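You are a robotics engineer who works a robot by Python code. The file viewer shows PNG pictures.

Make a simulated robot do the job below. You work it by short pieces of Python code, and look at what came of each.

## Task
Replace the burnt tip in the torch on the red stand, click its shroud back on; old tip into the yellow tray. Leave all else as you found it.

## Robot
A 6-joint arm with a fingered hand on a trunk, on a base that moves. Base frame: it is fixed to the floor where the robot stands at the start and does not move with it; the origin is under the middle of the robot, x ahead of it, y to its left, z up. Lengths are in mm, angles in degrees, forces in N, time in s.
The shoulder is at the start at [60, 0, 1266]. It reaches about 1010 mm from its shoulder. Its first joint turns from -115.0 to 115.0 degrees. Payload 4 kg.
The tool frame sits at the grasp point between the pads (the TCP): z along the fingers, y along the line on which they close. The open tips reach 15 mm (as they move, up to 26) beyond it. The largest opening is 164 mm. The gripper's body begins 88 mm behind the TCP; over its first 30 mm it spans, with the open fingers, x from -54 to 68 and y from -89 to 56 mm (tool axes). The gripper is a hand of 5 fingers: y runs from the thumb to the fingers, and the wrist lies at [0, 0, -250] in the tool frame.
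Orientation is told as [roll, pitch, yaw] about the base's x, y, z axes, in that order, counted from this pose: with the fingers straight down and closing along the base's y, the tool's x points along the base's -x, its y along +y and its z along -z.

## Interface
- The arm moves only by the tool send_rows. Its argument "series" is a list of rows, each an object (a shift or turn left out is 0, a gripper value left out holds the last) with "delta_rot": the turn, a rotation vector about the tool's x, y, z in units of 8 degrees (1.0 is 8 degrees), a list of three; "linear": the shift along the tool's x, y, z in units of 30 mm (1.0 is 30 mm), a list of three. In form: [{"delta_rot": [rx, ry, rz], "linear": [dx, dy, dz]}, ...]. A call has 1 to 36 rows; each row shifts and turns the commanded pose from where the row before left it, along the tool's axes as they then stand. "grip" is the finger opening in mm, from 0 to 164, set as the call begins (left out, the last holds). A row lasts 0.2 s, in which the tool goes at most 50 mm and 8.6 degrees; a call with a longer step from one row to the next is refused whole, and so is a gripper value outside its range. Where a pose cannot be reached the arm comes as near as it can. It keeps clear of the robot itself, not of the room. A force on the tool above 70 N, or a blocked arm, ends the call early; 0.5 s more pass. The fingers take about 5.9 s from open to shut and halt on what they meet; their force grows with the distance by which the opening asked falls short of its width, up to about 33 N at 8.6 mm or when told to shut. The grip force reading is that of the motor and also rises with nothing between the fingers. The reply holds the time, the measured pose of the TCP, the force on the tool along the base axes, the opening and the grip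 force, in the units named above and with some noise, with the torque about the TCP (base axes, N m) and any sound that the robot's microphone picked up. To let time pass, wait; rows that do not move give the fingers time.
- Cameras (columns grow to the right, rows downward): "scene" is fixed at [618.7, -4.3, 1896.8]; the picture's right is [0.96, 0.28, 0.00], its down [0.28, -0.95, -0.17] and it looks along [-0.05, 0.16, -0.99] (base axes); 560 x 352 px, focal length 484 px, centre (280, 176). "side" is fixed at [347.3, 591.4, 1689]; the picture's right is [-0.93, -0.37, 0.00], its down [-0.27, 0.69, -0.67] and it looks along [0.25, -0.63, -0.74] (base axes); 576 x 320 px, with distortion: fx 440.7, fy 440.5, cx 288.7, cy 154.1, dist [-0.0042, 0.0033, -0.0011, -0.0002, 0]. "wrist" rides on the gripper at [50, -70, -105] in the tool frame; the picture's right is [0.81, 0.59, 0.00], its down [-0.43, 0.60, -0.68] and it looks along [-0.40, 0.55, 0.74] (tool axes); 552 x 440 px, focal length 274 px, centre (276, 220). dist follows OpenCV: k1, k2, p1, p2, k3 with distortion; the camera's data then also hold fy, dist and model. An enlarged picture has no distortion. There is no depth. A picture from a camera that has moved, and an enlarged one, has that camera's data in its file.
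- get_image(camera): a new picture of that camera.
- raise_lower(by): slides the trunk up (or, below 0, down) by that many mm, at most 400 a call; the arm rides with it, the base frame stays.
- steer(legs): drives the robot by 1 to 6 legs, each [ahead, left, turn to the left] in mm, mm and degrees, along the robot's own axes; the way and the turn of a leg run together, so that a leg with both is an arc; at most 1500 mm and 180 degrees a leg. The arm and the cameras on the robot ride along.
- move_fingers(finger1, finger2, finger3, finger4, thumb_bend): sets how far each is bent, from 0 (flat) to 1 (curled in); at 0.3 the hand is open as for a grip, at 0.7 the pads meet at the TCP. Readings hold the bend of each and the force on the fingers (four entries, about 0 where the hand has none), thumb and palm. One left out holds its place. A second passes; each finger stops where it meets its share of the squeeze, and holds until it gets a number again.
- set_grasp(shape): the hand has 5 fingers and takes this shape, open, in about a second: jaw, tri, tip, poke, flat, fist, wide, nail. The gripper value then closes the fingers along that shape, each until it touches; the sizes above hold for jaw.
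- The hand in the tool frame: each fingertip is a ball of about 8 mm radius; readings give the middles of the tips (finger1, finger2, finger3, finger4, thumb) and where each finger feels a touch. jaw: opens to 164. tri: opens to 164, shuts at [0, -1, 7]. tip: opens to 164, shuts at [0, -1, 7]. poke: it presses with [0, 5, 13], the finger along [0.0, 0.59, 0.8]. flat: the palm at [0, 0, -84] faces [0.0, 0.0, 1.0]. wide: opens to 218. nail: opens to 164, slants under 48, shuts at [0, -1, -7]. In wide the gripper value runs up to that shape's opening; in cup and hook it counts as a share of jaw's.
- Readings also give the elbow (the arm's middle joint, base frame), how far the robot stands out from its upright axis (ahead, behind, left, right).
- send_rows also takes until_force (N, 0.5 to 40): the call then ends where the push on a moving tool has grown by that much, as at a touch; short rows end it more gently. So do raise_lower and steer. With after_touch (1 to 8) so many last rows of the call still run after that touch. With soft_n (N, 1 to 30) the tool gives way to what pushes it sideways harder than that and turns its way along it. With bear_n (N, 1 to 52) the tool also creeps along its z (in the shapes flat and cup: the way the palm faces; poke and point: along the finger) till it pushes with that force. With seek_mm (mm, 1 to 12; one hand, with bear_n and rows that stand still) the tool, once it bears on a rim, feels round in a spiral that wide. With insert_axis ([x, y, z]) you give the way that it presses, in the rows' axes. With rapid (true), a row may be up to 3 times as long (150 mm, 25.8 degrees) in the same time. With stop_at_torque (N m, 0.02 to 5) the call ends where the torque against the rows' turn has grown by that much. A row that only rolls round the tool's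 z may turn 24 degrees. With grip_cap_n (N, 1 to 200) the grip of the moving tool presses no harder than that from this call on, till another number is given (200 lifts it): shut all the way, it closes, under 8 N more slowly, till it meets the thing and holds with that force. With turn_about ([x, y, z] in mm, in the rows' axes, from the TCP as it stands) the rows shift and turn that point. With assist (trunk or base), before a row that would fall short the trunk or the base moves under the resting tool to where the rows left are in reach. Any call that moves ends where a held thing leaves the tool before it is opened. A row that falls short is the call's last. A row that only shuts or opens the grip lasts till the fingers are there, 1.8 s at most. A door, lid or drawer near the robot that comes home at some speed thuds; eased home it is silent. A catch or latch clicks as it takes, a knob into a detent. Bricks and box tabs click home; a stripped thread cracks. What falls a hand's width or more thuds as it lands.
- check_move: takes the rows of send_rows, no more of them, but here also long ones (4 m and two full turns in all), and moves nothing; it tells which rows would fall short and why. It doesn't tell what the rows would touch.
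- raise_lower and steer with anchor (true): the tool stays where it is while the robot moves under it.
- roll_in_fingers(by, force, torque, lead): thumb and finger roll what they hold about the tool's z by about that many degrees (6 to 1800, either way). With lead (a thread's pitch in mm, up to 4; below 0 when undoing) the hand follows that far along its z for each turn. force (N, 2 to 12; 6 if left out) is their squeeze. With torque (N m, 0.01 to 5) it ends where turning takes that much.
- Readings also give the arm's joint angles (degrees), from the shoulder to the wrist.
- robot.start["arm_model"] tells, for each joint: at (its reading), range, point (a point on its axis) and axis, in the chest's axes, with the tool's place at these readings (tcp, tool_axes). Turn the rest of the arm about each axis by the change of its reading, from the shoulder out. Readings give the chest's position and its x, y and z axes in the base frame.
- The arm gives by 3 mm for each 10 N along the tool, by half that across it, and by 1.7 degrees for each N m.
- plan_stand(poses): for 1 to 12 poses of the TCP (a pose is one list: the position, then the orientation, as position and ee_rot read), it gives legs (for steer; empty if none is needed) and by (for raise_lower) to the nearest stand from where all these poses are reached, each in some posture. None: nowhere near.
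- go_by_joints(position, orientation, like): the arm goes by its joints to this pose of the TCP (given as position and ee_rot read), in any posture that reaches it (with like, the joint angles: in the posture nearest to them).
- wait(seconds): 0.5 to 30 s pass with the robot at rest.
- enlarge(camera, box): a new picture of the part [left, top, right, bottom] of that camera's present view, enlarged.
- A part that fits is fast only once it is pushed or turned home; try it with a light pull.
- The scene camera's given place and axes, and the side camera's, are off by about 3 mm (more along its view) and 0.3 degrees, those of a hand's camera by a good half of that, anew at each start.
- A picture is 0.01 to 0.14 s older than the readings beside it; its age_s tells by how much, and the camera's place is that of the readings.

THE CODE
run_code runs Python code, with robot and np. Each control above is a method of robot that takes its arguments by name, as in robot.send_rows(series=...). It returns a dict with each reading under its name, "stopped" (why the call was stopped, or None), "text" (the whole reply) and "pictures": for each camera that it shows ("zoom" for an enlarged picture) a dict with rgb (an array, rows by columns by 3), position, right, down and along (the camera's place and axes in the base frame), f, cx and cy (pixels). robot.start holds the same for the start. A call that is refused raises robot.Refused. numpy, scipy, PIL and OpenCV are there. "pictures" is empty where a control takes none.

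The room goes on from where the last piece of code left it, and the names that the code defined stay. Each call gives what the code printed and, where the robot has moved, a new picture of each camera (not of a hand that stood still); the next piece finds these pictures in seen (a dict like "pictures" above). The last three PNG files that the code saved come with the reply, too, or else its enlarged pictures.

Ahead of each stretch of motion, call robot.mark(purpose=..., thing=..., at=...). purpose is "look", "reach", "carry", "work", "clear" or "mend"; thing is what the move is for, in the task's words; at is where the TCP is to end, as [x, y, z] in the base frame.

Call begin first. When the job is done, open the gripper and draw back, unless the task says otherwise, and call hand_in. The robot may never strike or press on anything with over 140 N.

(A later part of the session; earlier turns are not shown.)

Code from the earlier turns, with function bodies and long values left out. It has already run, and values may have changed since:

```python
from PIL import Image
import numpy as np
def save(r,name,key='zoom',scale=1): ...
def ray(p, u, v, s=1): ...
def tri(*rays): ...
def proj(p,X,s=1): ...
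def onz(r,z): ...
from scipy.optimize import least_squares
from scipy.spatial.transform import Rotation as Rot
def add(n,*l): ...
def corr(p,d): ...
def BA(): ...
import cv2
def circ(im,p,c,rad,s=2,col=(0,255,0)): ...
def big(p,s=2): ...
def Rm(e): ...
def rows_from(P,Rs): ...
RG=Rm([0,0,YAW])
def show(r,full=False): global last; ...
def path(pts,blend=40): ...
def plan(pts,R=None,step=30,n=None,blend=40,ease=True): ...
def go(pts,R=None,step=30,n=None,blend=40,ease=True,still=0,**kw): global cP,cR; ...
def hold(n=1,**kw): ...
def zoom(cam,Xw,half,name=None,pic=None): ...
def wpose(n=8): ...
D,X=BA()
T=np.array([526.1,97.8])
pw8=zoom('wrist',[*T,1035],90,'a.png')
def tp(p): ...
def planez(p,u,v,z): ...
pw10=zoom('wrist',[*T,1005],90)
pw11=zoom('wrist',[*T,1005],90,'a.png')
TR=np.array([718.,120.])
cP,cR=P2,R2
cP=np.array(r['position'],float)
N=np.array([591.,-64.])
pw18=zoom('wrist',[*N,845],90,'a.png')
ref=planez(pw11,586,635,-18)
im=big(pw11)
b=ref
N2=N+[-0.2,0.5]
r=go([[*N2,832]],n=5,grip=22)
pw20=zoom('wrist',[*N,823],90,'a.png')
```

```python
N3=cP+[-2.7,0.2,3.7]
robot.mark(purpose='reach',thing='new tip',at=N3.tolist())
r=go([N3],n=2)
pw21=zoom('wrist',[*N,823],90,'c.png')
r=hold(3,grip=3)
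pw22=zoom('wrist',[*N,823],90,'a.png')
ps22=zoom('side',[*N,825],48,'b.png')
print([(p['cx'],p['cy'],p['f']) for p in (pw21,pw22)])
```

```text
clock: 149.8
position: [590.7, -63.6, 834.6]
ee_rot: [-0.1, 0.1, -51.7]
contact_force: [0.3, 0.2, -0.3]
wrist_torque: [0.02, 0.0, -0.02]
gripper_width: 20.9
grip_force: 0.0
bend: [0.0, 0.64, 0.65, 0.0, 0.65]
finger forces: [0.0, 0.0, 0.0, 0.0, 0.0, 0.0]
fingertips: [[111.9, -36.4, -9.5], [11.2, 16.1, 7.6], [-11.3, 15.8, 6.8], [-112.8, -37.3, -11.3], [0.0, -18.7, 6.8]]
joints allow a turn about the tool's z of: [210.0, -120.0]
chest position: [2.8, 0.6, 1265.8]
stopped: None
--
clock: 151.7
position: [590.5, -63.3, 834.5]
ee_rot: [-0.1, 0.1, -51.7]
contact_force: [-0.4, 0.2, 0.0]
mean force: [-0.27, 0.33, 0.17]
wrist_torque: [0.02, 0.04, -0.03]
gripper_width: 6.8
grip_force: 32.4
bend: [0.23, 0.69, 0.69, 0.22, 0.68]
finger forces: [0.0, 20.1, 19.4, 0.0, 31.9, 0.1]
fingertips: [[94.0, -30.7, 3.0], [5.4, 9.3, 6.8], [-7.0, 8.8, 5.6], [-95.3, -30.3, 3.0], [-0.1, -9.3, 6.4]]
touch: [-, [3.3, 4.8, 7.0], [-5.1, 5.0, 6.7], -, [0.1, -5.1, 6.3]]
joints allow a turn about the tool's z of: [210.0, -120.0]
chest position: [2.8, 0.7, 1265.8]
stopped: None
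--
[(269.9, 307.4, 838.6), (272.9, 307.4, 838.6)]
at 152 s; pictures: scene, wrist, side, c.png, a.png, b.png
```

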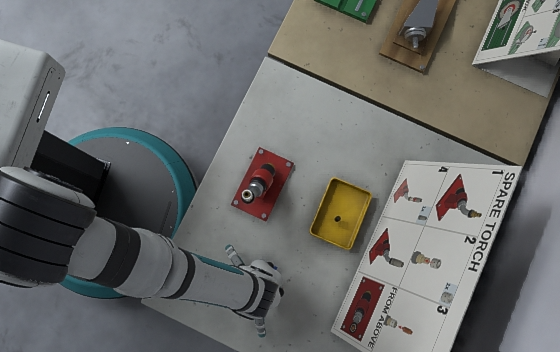

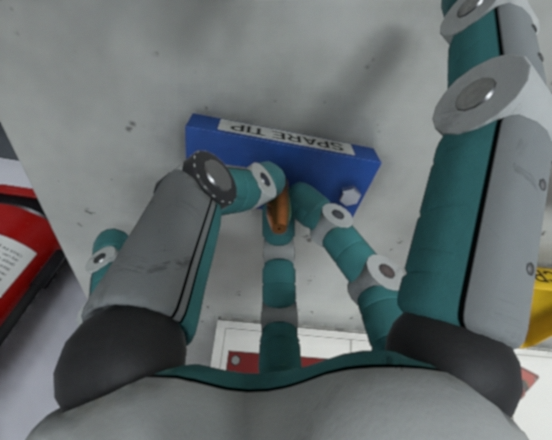

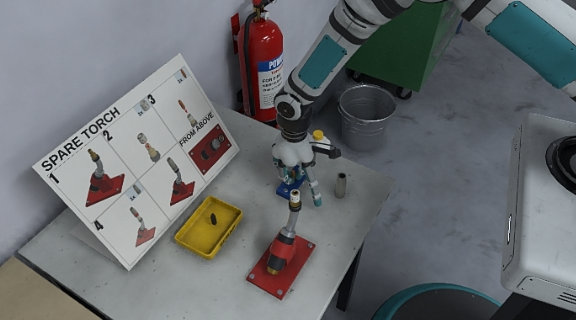

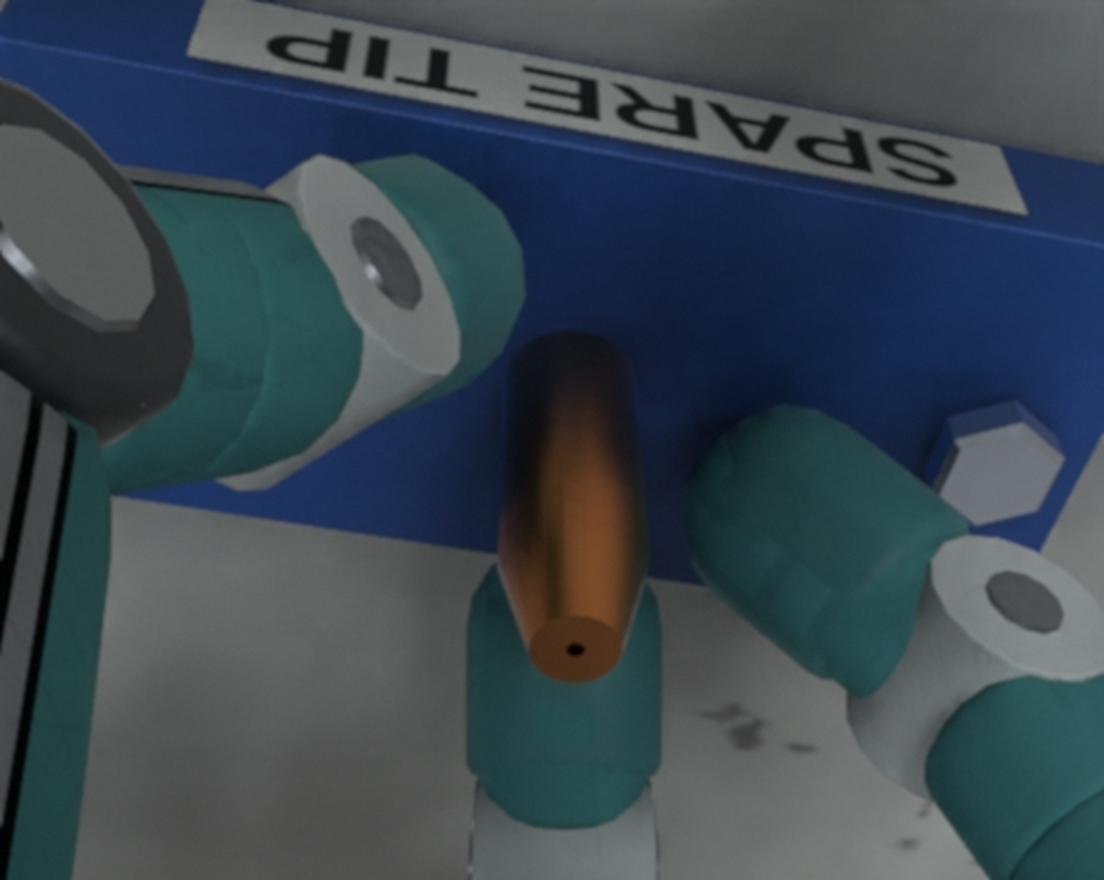

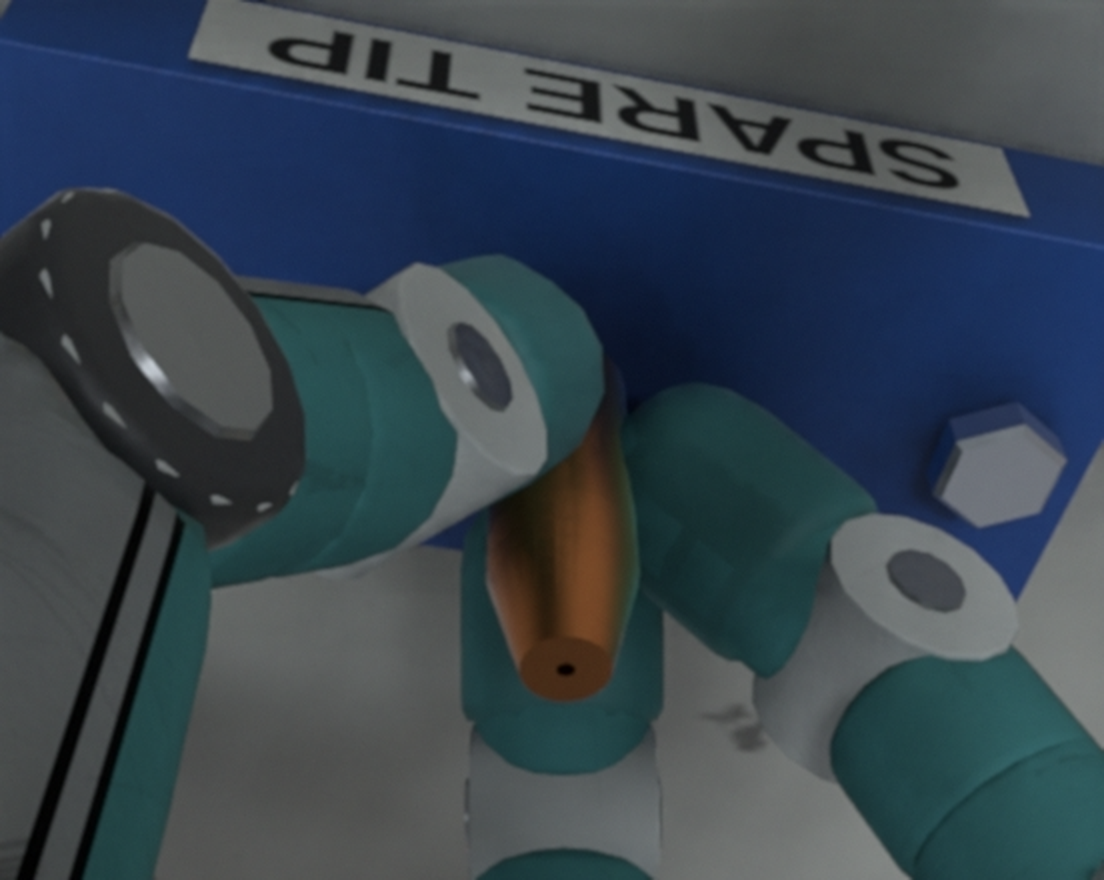

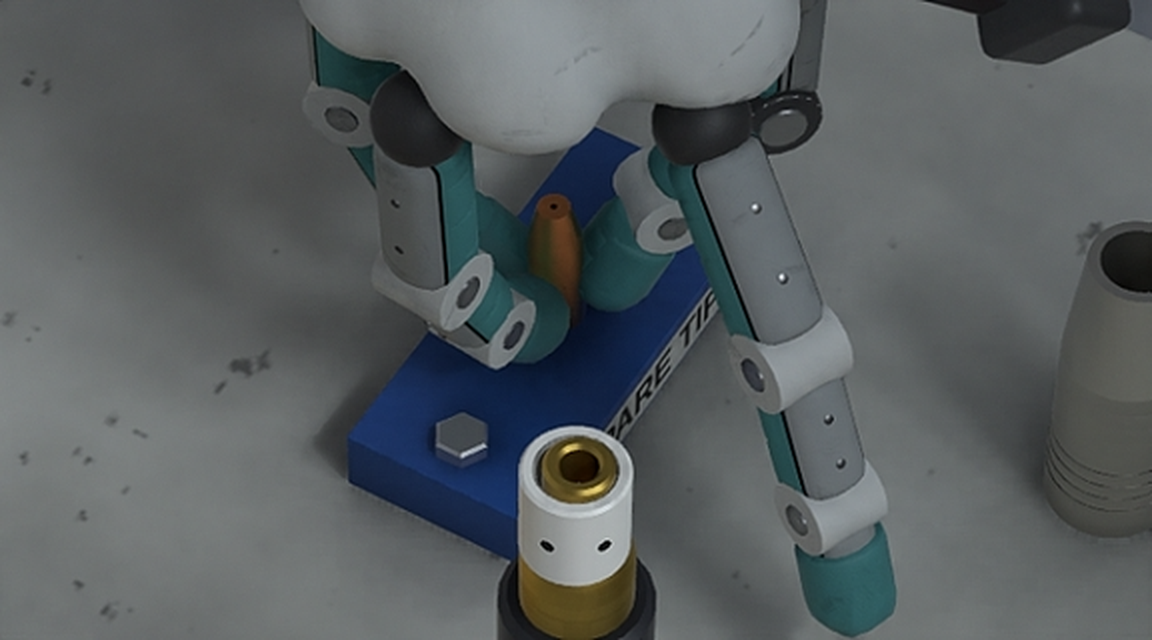

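```python
cP=np.array([590.6,-63.4,834.5])
robot.mark(purpose='carry',thing='new tip',at=[525,98.6,1020])
r=go([cP+[0,0,14]],n=3,ease=False,until_force=8)
if not r['stopped']:
    RH=Rm([0,0,-68])
    r=go([[cP[0],cP[1],1070],[524.8,98.6,1075],[524.8,98.6,1030]],R=RH,n=18,blend=55)
    pw23=zoom('wrist',[*T,1018],70,'a.png')
    ps23=zoom('side',[*T,1015],40,'b.png')
```

```text
clock: 152.8
position: [589.6, -63.1, 849.3]
ee_rot: [-0.1, 0.1, -51.7]
contact_force: [-0.1, -1.1, -0.5]
wrist_torque: [0.01, 0.0, -0.03]
gripper_width: 6.8
grip_force: 33.2
bend: [0.27, 0.69, 0.69, 0.26, 0.68]
finger forces: [0.1, 20.2, 19.5, 0.0, 32.0, 0.0]
fingertips: [[89.6, -28.5, 6.2], [5.4, 9.3, 6.8], [-7.0, 8.8, 5.6], [-90.3, -29.0, 4.8], [-0.1, -9.3, 6.4]]
touch: [-, [3.5, 4.7, 6.8], [-4.0, 4.9, 5.9], -, [-0.2, -5.5, 6.1]]
joints allow a turn about the tool's z of: [210.0, -120.0]
chest position: [2.8, 0.6, 1265.9]
stopped: None
--
clock: 156.7
position: [525.2, 97.8, 1032.1]
ee_rot: [-0.1, 0.0, -67.3]
contact_force: [-1.2, -0.1, -0.1]
wrist_torque: [-0.04, 0.0, 0.01]
gripper_width: 6.7
grip_force: 32.5
bend: [0.27, 0.69, 0.69, 0.27, 0.68]
finger forces: [0.0, 20.4, 19.5, 0.0, 31.5, 0.0]
fingertips: [[89.0, -29.3, 5.7], [5.4, 9.3, 6.8], [-7.0, 8.8, 5.6], [-88.7, -29.8, 4.7], [-0.1, -9.3, 6.4]]
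touch: [-, [3.8, 4.9, 7.3], [-3.5, 4.6, 6.5], -, [-0.8, -4.8, 5.5]]
joints allow a turn about the tool's z of: [180.0, -160.0]
chest position: [2.2, 2.7, 1267.0]
stopped: None
--
at 157 s; pictures: scene, wrist, side, a.png, b.png
```

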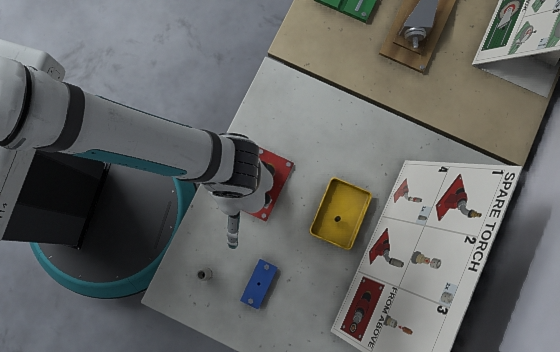

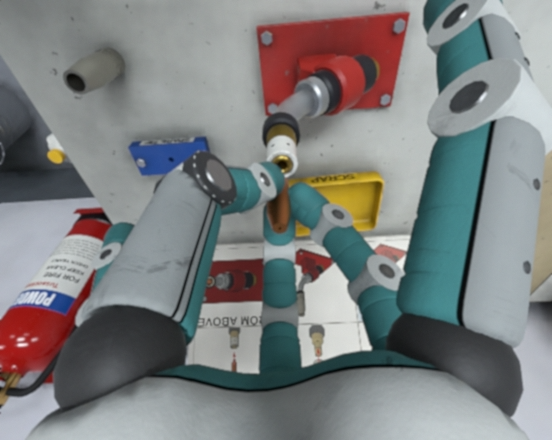

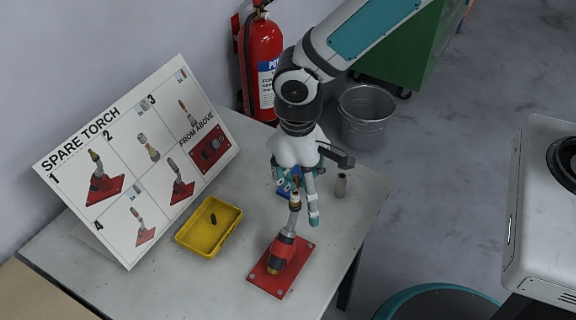

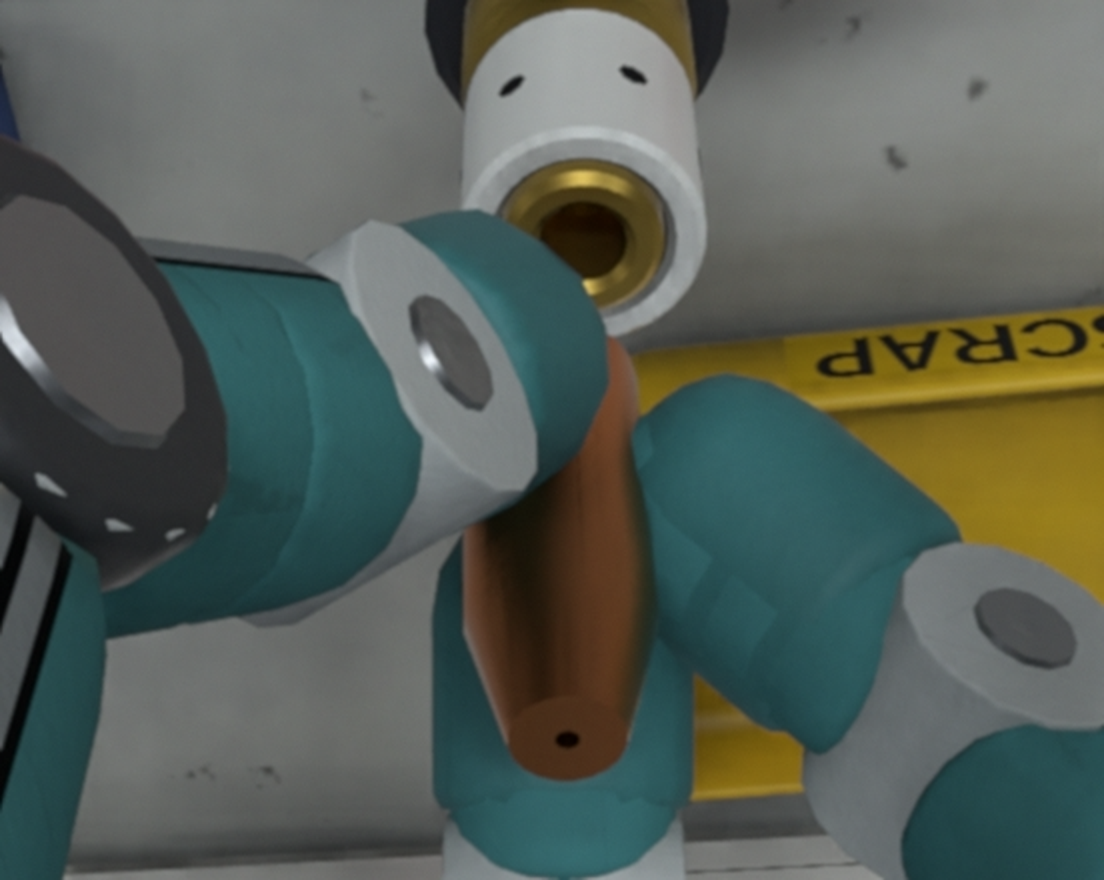

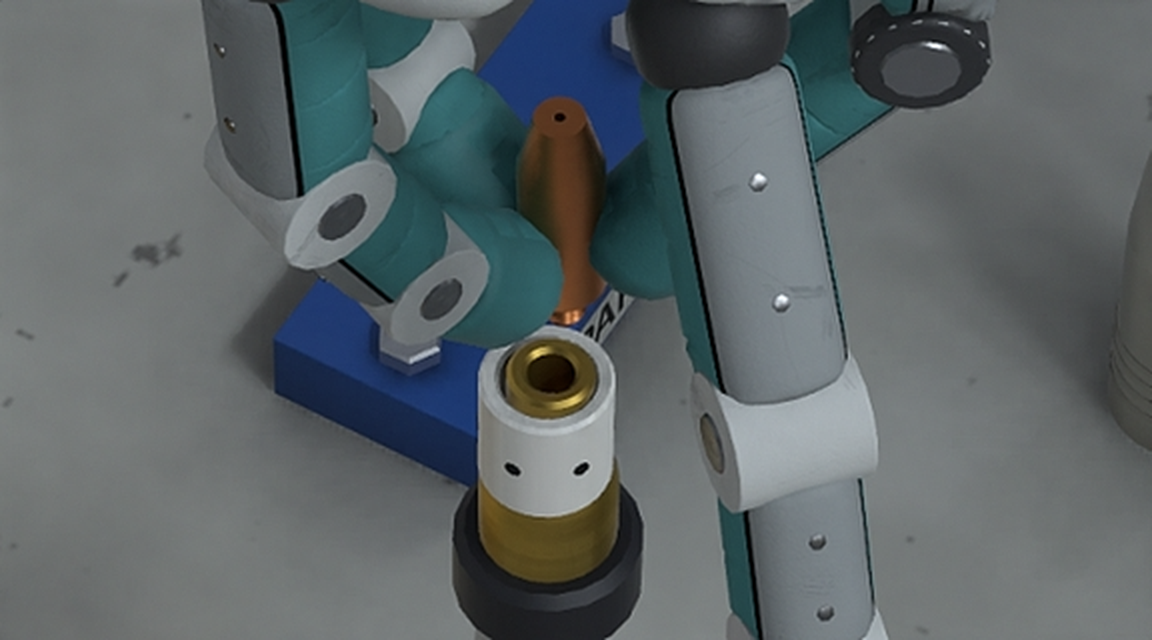

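```python
def crop(p,box,name,k=4,draw=None):
    # box in 2x coords
    s=2*k;im=big(p,s)
    if draw: draw(im,s)
    l,t,r_,b=[int(x*k) for x in box]
    im=im[t:b,l:r_].copy()
    im=np.clip(255*(im/255.)**0.75,0,255).astype(np.uint8)
    Image.fromarray(im).save(name)
crop(ps23,[450,80,690,440],'a.png',k=3)
crop(pw23,[430,120,760,800],'b.png',k=2)
```

```text
at 157 s; pictures: a.png, b.png
```

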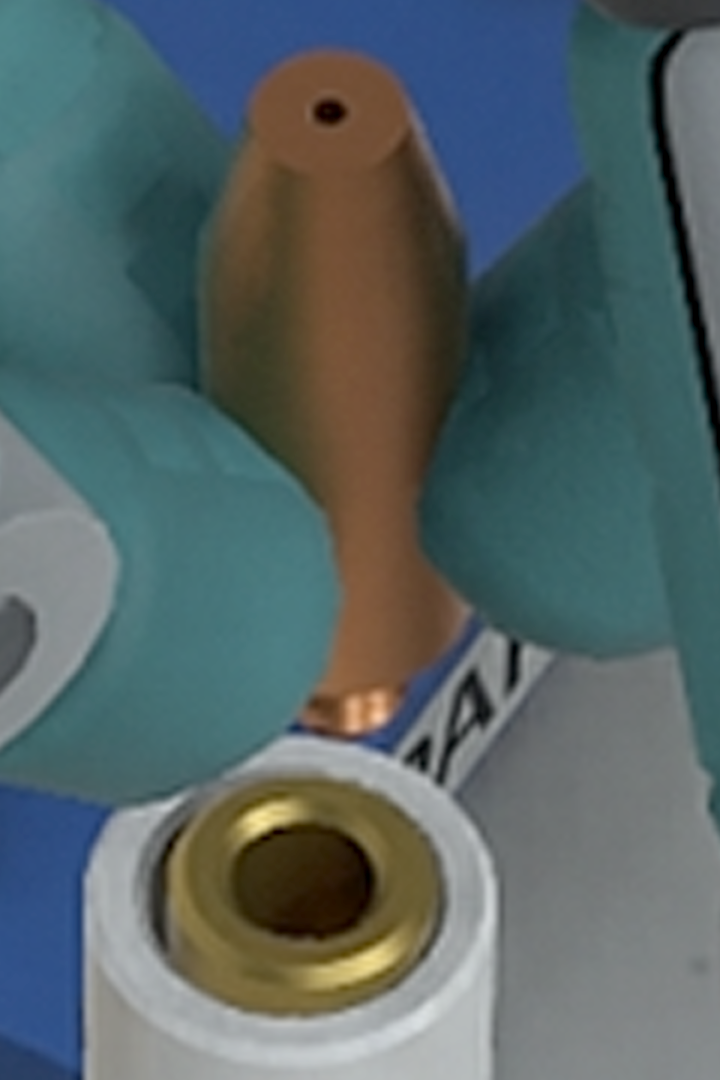

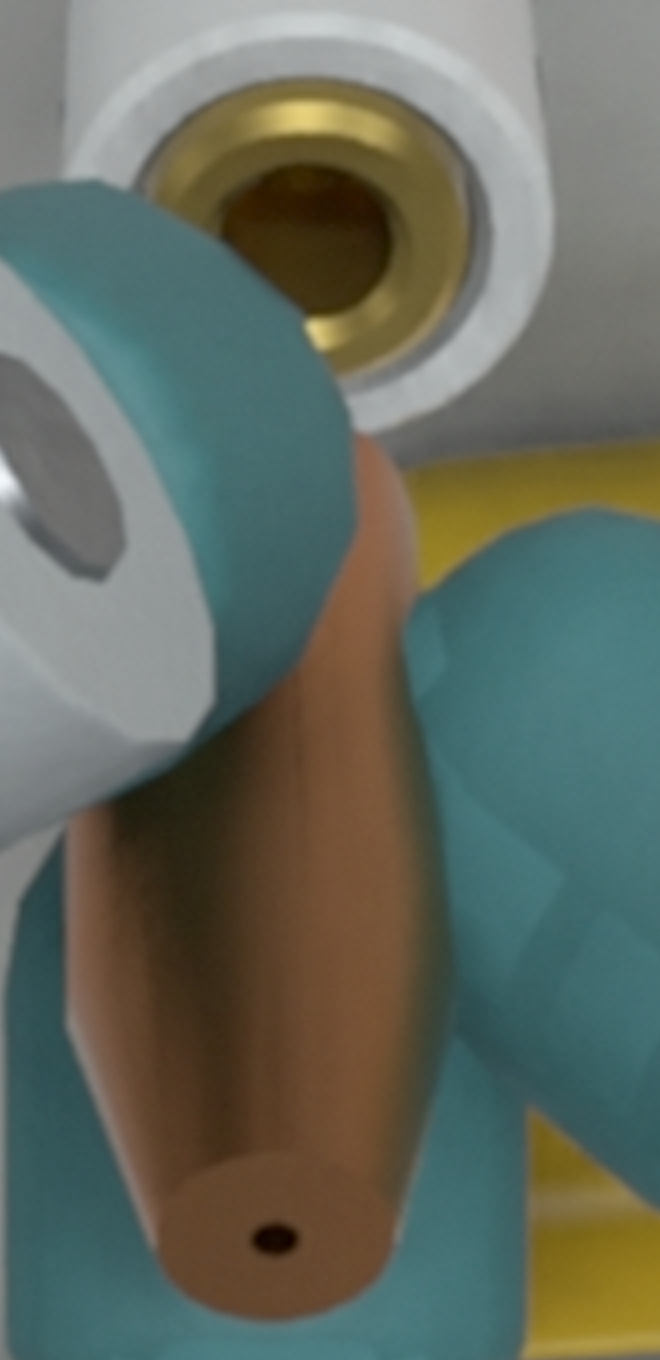

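```python
def S_(x,y): return (450+x/3,80+y/3)
def W_(x,y): return (430+x/2,120+y/2)
qs=corr(ps23,D['side']);qw0=corr(pw23,D['wrist'])
H=onz(ray(qs,*S_(304,880),2),993.5);print('H',H)
def circ3(im,p,c,ax,rad,s,col=(0,255,0)):
    e1=np.cross(ax,[1,0,0]);e1/=np.linalg.norm(e1);e2=np.cross(ax,e1)
    pts=np.array([proj(p,c+rad*(np.cos(t)*e1+np.sin(t)*e2),s) for t in np.linspace(0,2*np.pi,60)])
    cv2.polylines(im,[(pts*8).astype(np.int32)],True,col,1,cv2.LINE_AA,3)
def pt(rr,P): return list(np.cross(P-rr[0],rr[1]))
def sil(rr,top,ax,rad):
    n=np.cross(rr[1],ax);n/=np.linalg.norm(n);return [abs((top-rr[0])@n)-rad]
def rim(rr,c,ax,rad):
    o,d=rr;P=o+d*((c-o)@ax)/(d@ax);return [np.linalg.norm(P-c)-rad]
def unpack(x):
    qw=dict(qw0);qw['position']=qw0['position']+x[:3]
    ax=np.array([x[6],x[7],1.]);ax/=np.linalg.norm(ax)
    return qw,x[3:6],ax,x[8],x[9]
def res(x):
    qw,top,ax,rad,Ln=unpack(x);r=[]
    s=lambda a,b:ray(qs,*S_(a,b),2);w=lambda a,b:ray(qw,*W_(a,b),2)
    r+=pt(w(307,240),H)+pt(w(274,1238),top)+pt(s(329,111),top)
    for rr in [w(66,1000),w(67,840),w(455,985),w(416,570),s(199,280),s(201,370),s(468,275)]: r+=sil(rr,top,ax,rad)
    for rr in [w(365,435),w(400,478),s(450,648),s(410,680),s(340,692)]: r+=rim(rr,top-ax*Ln,ax,rad)
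    r+=sil(s(350,700),top,ax,0)
    return np.r_[np.array(r)/0.1,x[:3]/2.5,(Ln-33.6)/0.7]
so=least_squares(res,np.r_[0,0,0,H+[0,0,50],0,0,5.9,34]);qw,top,ax,rad,Ln=unpack(so.x)
print(so.cost,so.x.round(3),np.sqrt(np.diag(np.linalg.inv(so.jac.T@so.jac))).round(3))
print('tilt deg',np.degrees(ax[:2]),'top-H',top-H,'stub-H',top-ax*41-H)
def dr(p):
    def f(im,s):
        for dz,rd in [(0,3.5),(11,rad),(Ln,rad),(41,2.7)]: circ3(im,p,top-ax*dz,ax,rd,s)
        circ3(im,p,H,np.array([0,0,1.]),3.2,s,(255,0,0))
    return f
crop(ps23,[450,80,690,440],'a.png',k=3,draw=dr(qs))
crop(pw23,[430,120,760,800],'b.png',k=2,draw=dr(qw))
```

```text
H [527.63645305  99.76603315 993.5       ]
3.108700188645215 [1.262000e+00 1.993000e+00 4.480000e-01 5.278940e+02 9.789100e+01
 1.046537e+03 2.900000e-02 2.000000e-02 5.949000e+00 3.401600e+01] [0.391 0.138 0.585 0.094 0.134 0.224 0.004 0.004 0.042 0.238]
tilt deg [1.68594569 1.1714373 ] top-H [ 0.25750923 -1.87479551 53.03652251] stub-H [-0.94892821 -2.71305847 12.06285018]
at 157 s; pictures: a.png, b.png
```

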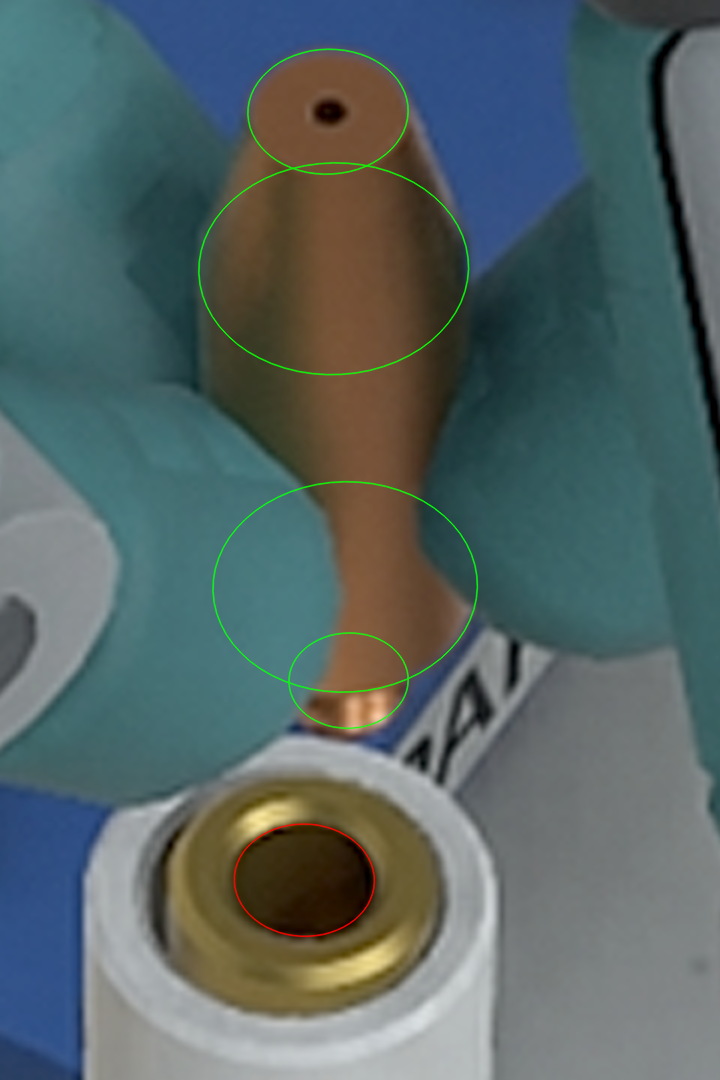

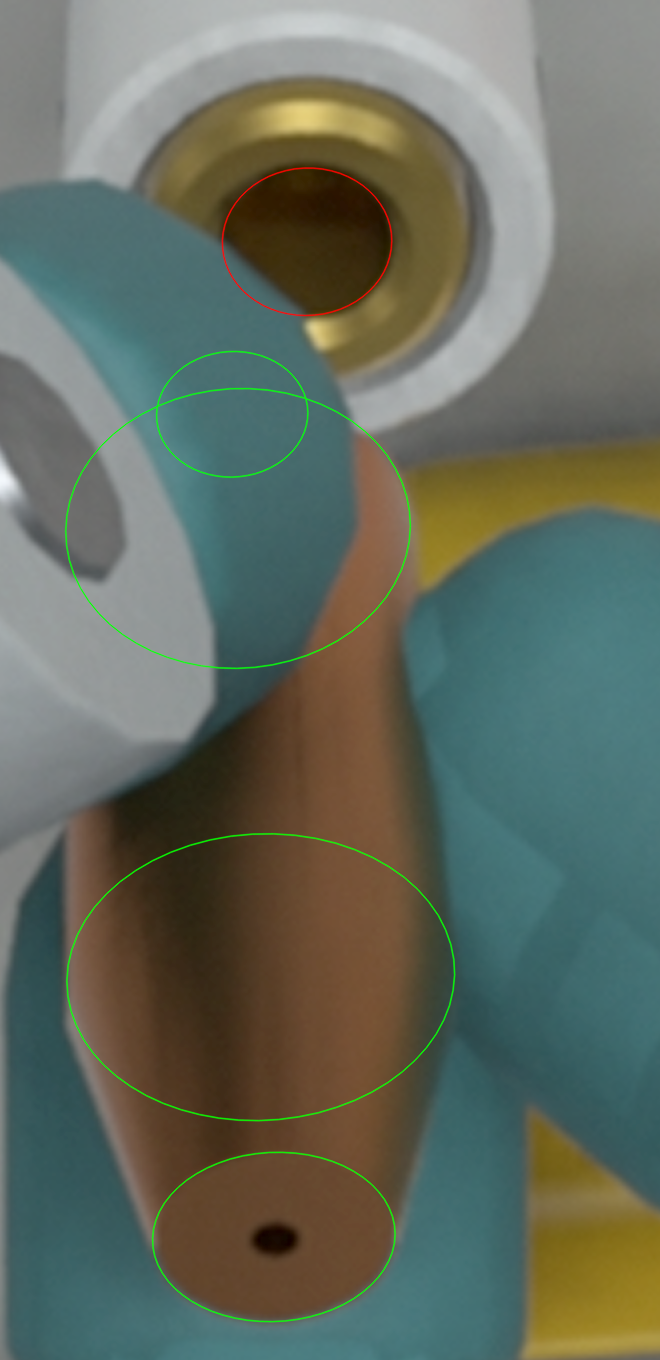

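```python
rv=np.cross(ax,[0,0,1.]);Rc=Rot.from_rotvec(rv).as_matrix()
mid=top-ax*16.5-H
# tip pose in the wrist camera frame, for later
B=np.array([qw['right'],qw['down'],qw['along']]);top_c=B@(top-qw['position']);ax_c=B@ax
r=go([cP+[-mid[0],-mid[1],-9.5]],R=Rc@cR,n=4)
pw24=zoom('wrist',[*T,1009],70,'a.png')
ps24=zoom('side',[*T,1015],40)
crop(ps24,[450,80,690,440],'b.png',k=3)
print([(p['cx'],p['cy'],p['f']) for p in (pw23,pw24,ps23,ps24)])
```

```text
clock: 157.7
position: [523.8, 99.5, 1022.0]
ee_rot: [1.8, 0.7, -67.4]
contact_force: [0.5, -0.1, -0.3]
wrist_torque: [0.03, 0.01, -0.02]
gripper_width: 6.7
grip_force: 33.1
bend: [0.27, 0.69, 0.69, 0.27, 0.68]
finger forces: [0.1, 20.4, 19.5, 0.0, 31.5, 0.1]
fingertips: [[89.0, -29.3, 5.7], [5.4, 9.3, 6.8], [-7.0, 8.8, 5.6], [-88.7, -29.8, 4.7], [-0.1, -9.3, 6.4]]
touch: [-, [2.7, 5.0, 6.5], [-4.2, 5.6, 5.8], -, [0.2, -5.0, 6.7]]
joints allow a turn about the tool's z of: [180.0, -160.0]
chest position: [2.1, 2.7, 1267.0]
stopped: None
--
[(268.1, 336.3, 1078.2), (287.8, 324.5, 1078.2), (228.2, -91.1, 3169.7), (228.2, -91.1, 3169.7)]
at 158 s; pictures: scene, wrist, side, a.png, b.png
```

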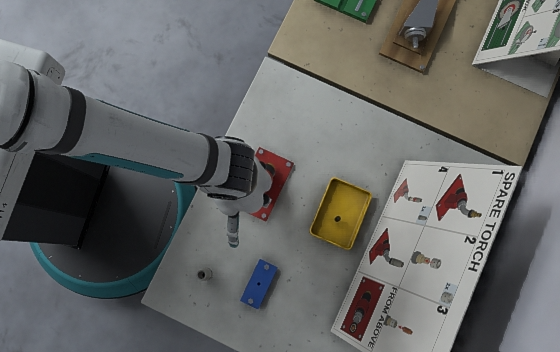

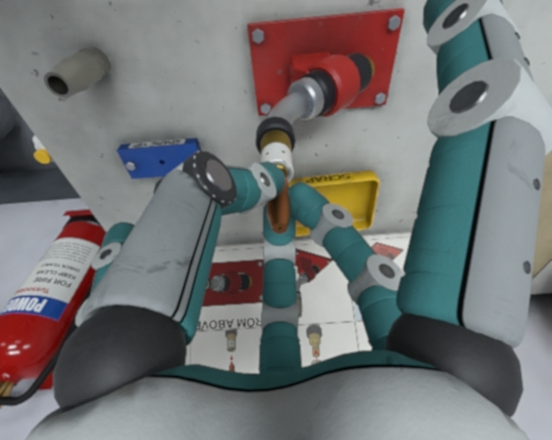

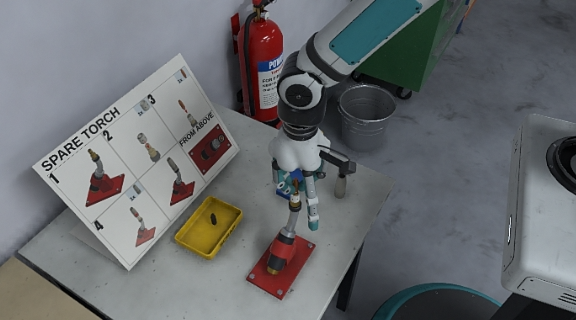

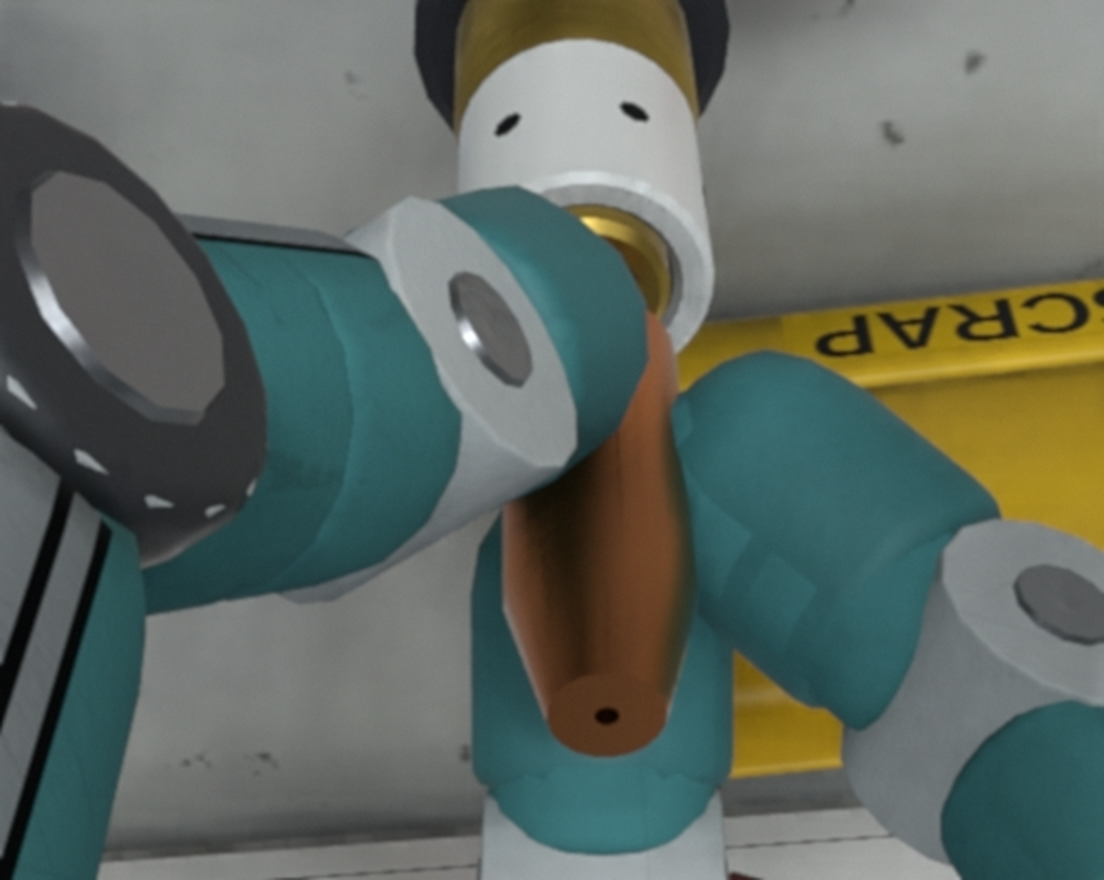

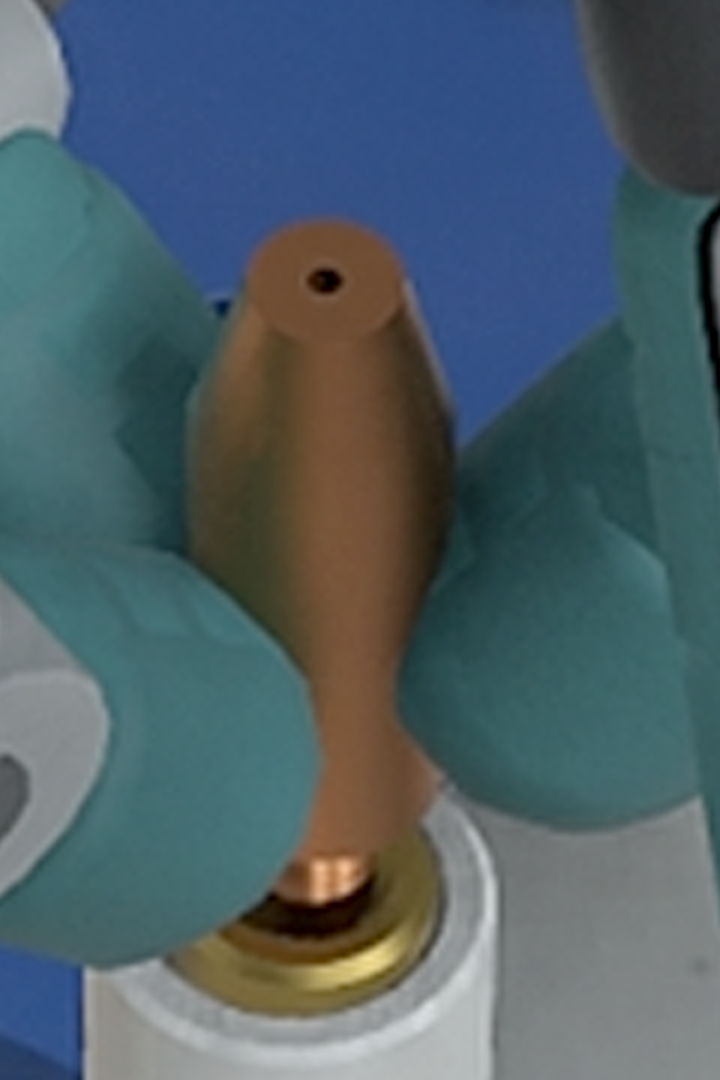

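```python
h1,e=tri(ray(qw,633,74,2),ray(qs,581,468,2));print(h1-H,e)
h1=onz(ray(qw,633,74,2),h1[2]);h2=onz(ray(qw,511,85,2),h1[2])
def meas(pw,ps,uv1,uv2,wtop,stop):
    q0=corr(pw,D['wrist']);qs=corr(ps,D['side'])
    def res(x):
        q=dict(q0);q['position']=q0['position']+x[:3]
        return np.r_[np.array(pt(ray(q,*uv1,2),h1)+pt(ray(q,*uv2,2),h2)+pt(ray(q,*wtop,2),x[3:])+pt(ray(qs,*stop,2),x[3:])+[np.linalg.norm(x[3:]-q['position'])-np.linalg.norm(top_c)])/0.1]
    so=least_squares(res,np.r_[0,0,0,H+[0,0,44]]);a=np.array([q0['right'],q0['down'],q0['along']]).T@ax_c
    print(so.cost,'top-H',(so.x[3:]-H).round(2),'tilt',np.degrees(a[:2]).round(2),'stub',(so.x[3:]-41*a-H).round(2));return so.x[3:]-41*a-H
off=meas(pw24,ps24,(634,111),(507,124),(606,715.5),S_(324,280))
```

```text
[ -6.73645305   5.63396685 -11.4       ] [0.02, 0.02]
0.0032484611826498586 top-H [-0.39 -0.06 43.72] tilt [ 0.29 -0.11] stub [-0.6   0.01  2.72]
at 158 s; pictures: none, as the robot has not moved
```

```python
P0=cP.copy()
r=go([cP+[0.65,0.05,-1.5],cP+[0.65,0.05,-9]],n=7,ease=False,blend=0.3,until_force=3)
pw25=zoom('wrist',[*T,1005],70,'a.png')
ps25=zoom('side',[*T,1015],40)
crop(ps25,[450,80,690,440],'b.png',k=3)
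```

```text
clock: 158.9
position: [525.1, 99.8, 1017.1]
ee_rot: [1.7, 0.7, -67.5]
contact_force: [-1.0, 0.0, -0.5]
wrist_torque: [0.0, 0.01, 0.0]
gripper_width: 6.8
grip_force: 33.3
bend: [0.27, 0.69, 0.69, 0.27, 0.68]
finger forces: [0.0, 20.4, 19.6, 0.1, 32.7, 0.0]
fingertips: [[89.0, -29.3, 5.7], [6.4, 8.2, 6.8], [-7.0, 8.8, 5.6], [-88.7, -29.8, 4.7], [-0.1, -9.3, 6.4]]
touch: [-, [3.2, 4.8, 6.9], [-3.7, 5.7, 5.9], -, [-0.3, -6.0, 6.2]]
joints allow a turn about the tool's z of: [180.0, -160.0]
chest position: [2.0, 2.7, 1266.9]
stopped in row 3: the force on the tool changed by as much as was asked; the commanded pose now lies on the row's line, as far along as the tool got
stopped: stopped in row 3: the force on the tool changed by as much as was asked; the commanded pose now lies on the row's line, as far along as the tool got
--
at 159 s; pictures: scene, wrist, side, a.png, b.png
```

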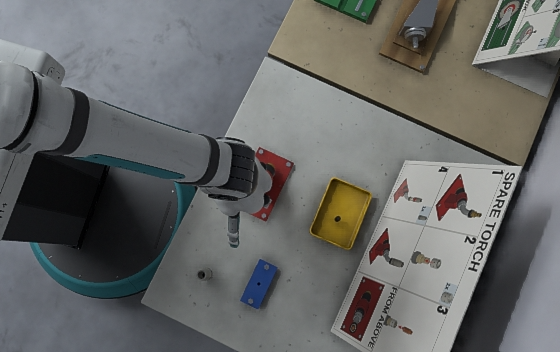

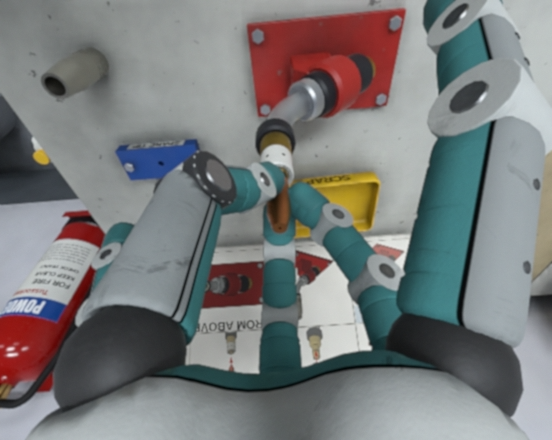

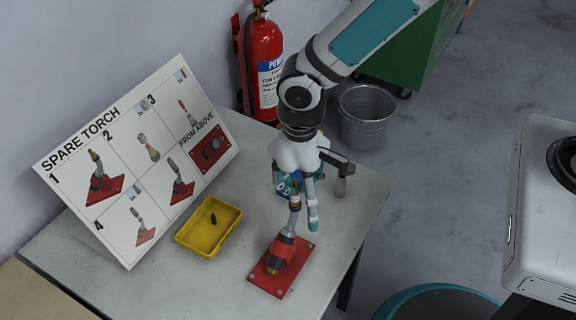

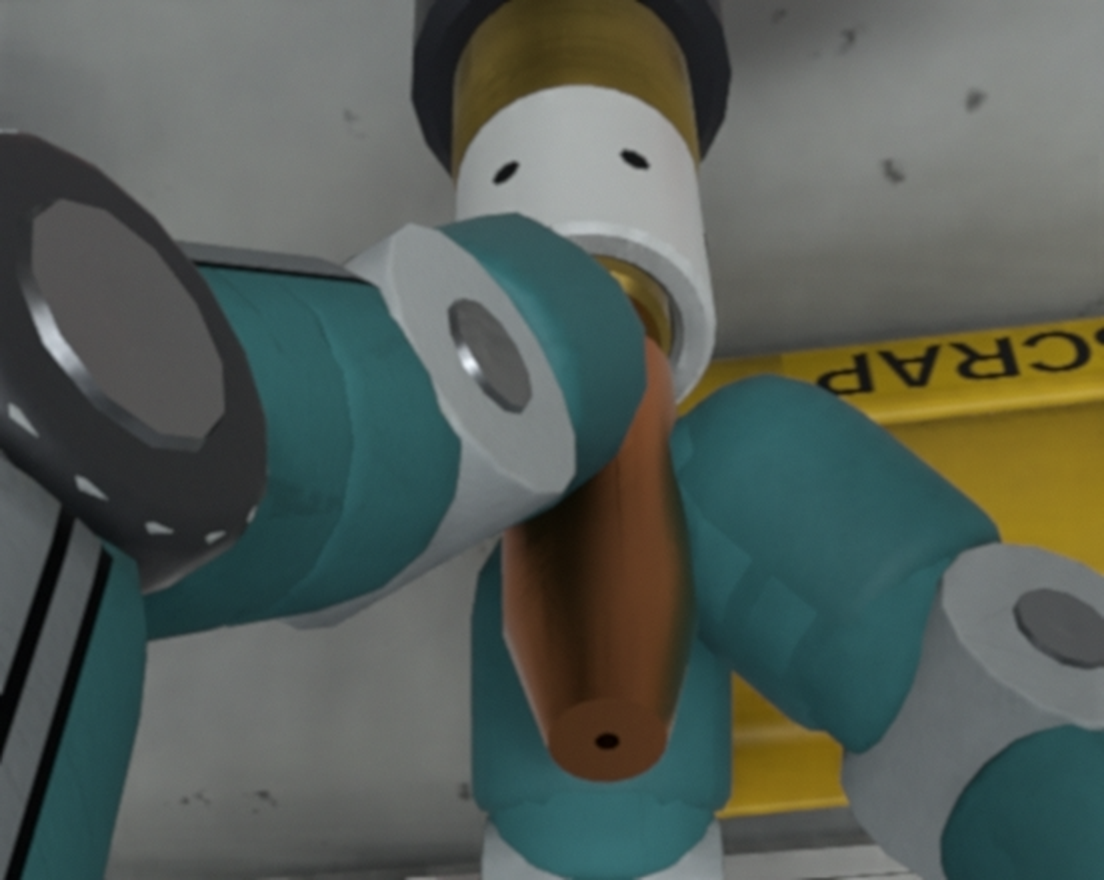

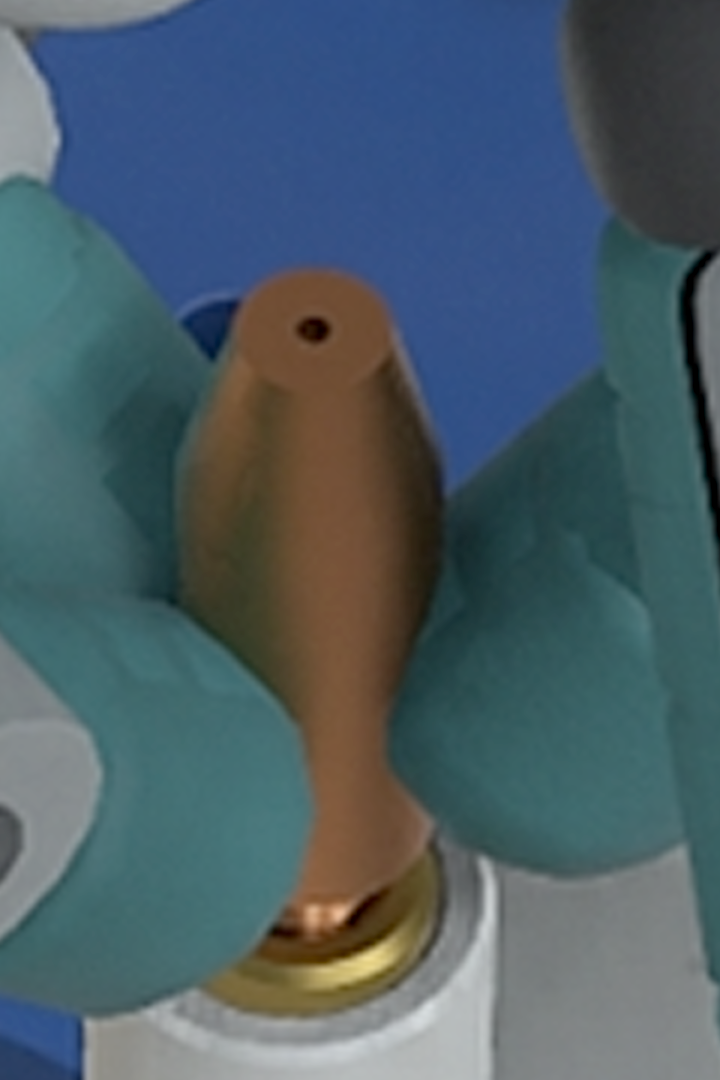

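```python
robot.mark(purpose='work',thing='new tip',at=[525,99.5,1012])
a_t=cR.T@np.array([0,0,-1.])
r=robot.send_rows(series=[{'delta_rot':a_t.tolist()}]*21,bear_n=3,stop_at_torque=0.15);show(r)
cR=Rot.from_euler('z',-168,degrees=True).as_matrix()@cR
pw26=zoom('wrist',[*T,1005],70,'a.png')
ps26=zoom('side',[*T,1015],40,'c.png')
crop(ps26,[450,80,690,440],'b.png',k=3)
```

```text
clock: 163.5
position: [524.9, 98.6, 1017.0]
ee_rot: [1.9, 0.4, 124.4]
contact_force: [2.5, -4.8, 1.2]
wrist_torque: [-0.02, -0.01, 0.01]
gripper_width: 6.8
grip_force: 33.0
bend: [0.27, 0.69, 0.69, 0.27, 0.68]
finger forces: [0.1, 23.0, 19.5, 0.0, 33.0, 0.0]
fingertips: [[89.0, -29.3, 5.7], [6.8, 8.1, 6.3], [-6.4, 9.7, 6.3], [-88.7, -29.8, 4.7], [-0.1, -9.3, 6.4]]
touch: [-, [4.6, 5.4, 5.5], [-2.8, 4.7, 5.4], -, [0.2, -6.2, 6.2]]
joints allow a turn about the tool's z of: [10.0, -330.0]
chest position: [2.7, 1.0, 1266.3]
stopped: None
--
at 164 s; pictures: scene, wrist, side, a.png, c.png, b.png
```

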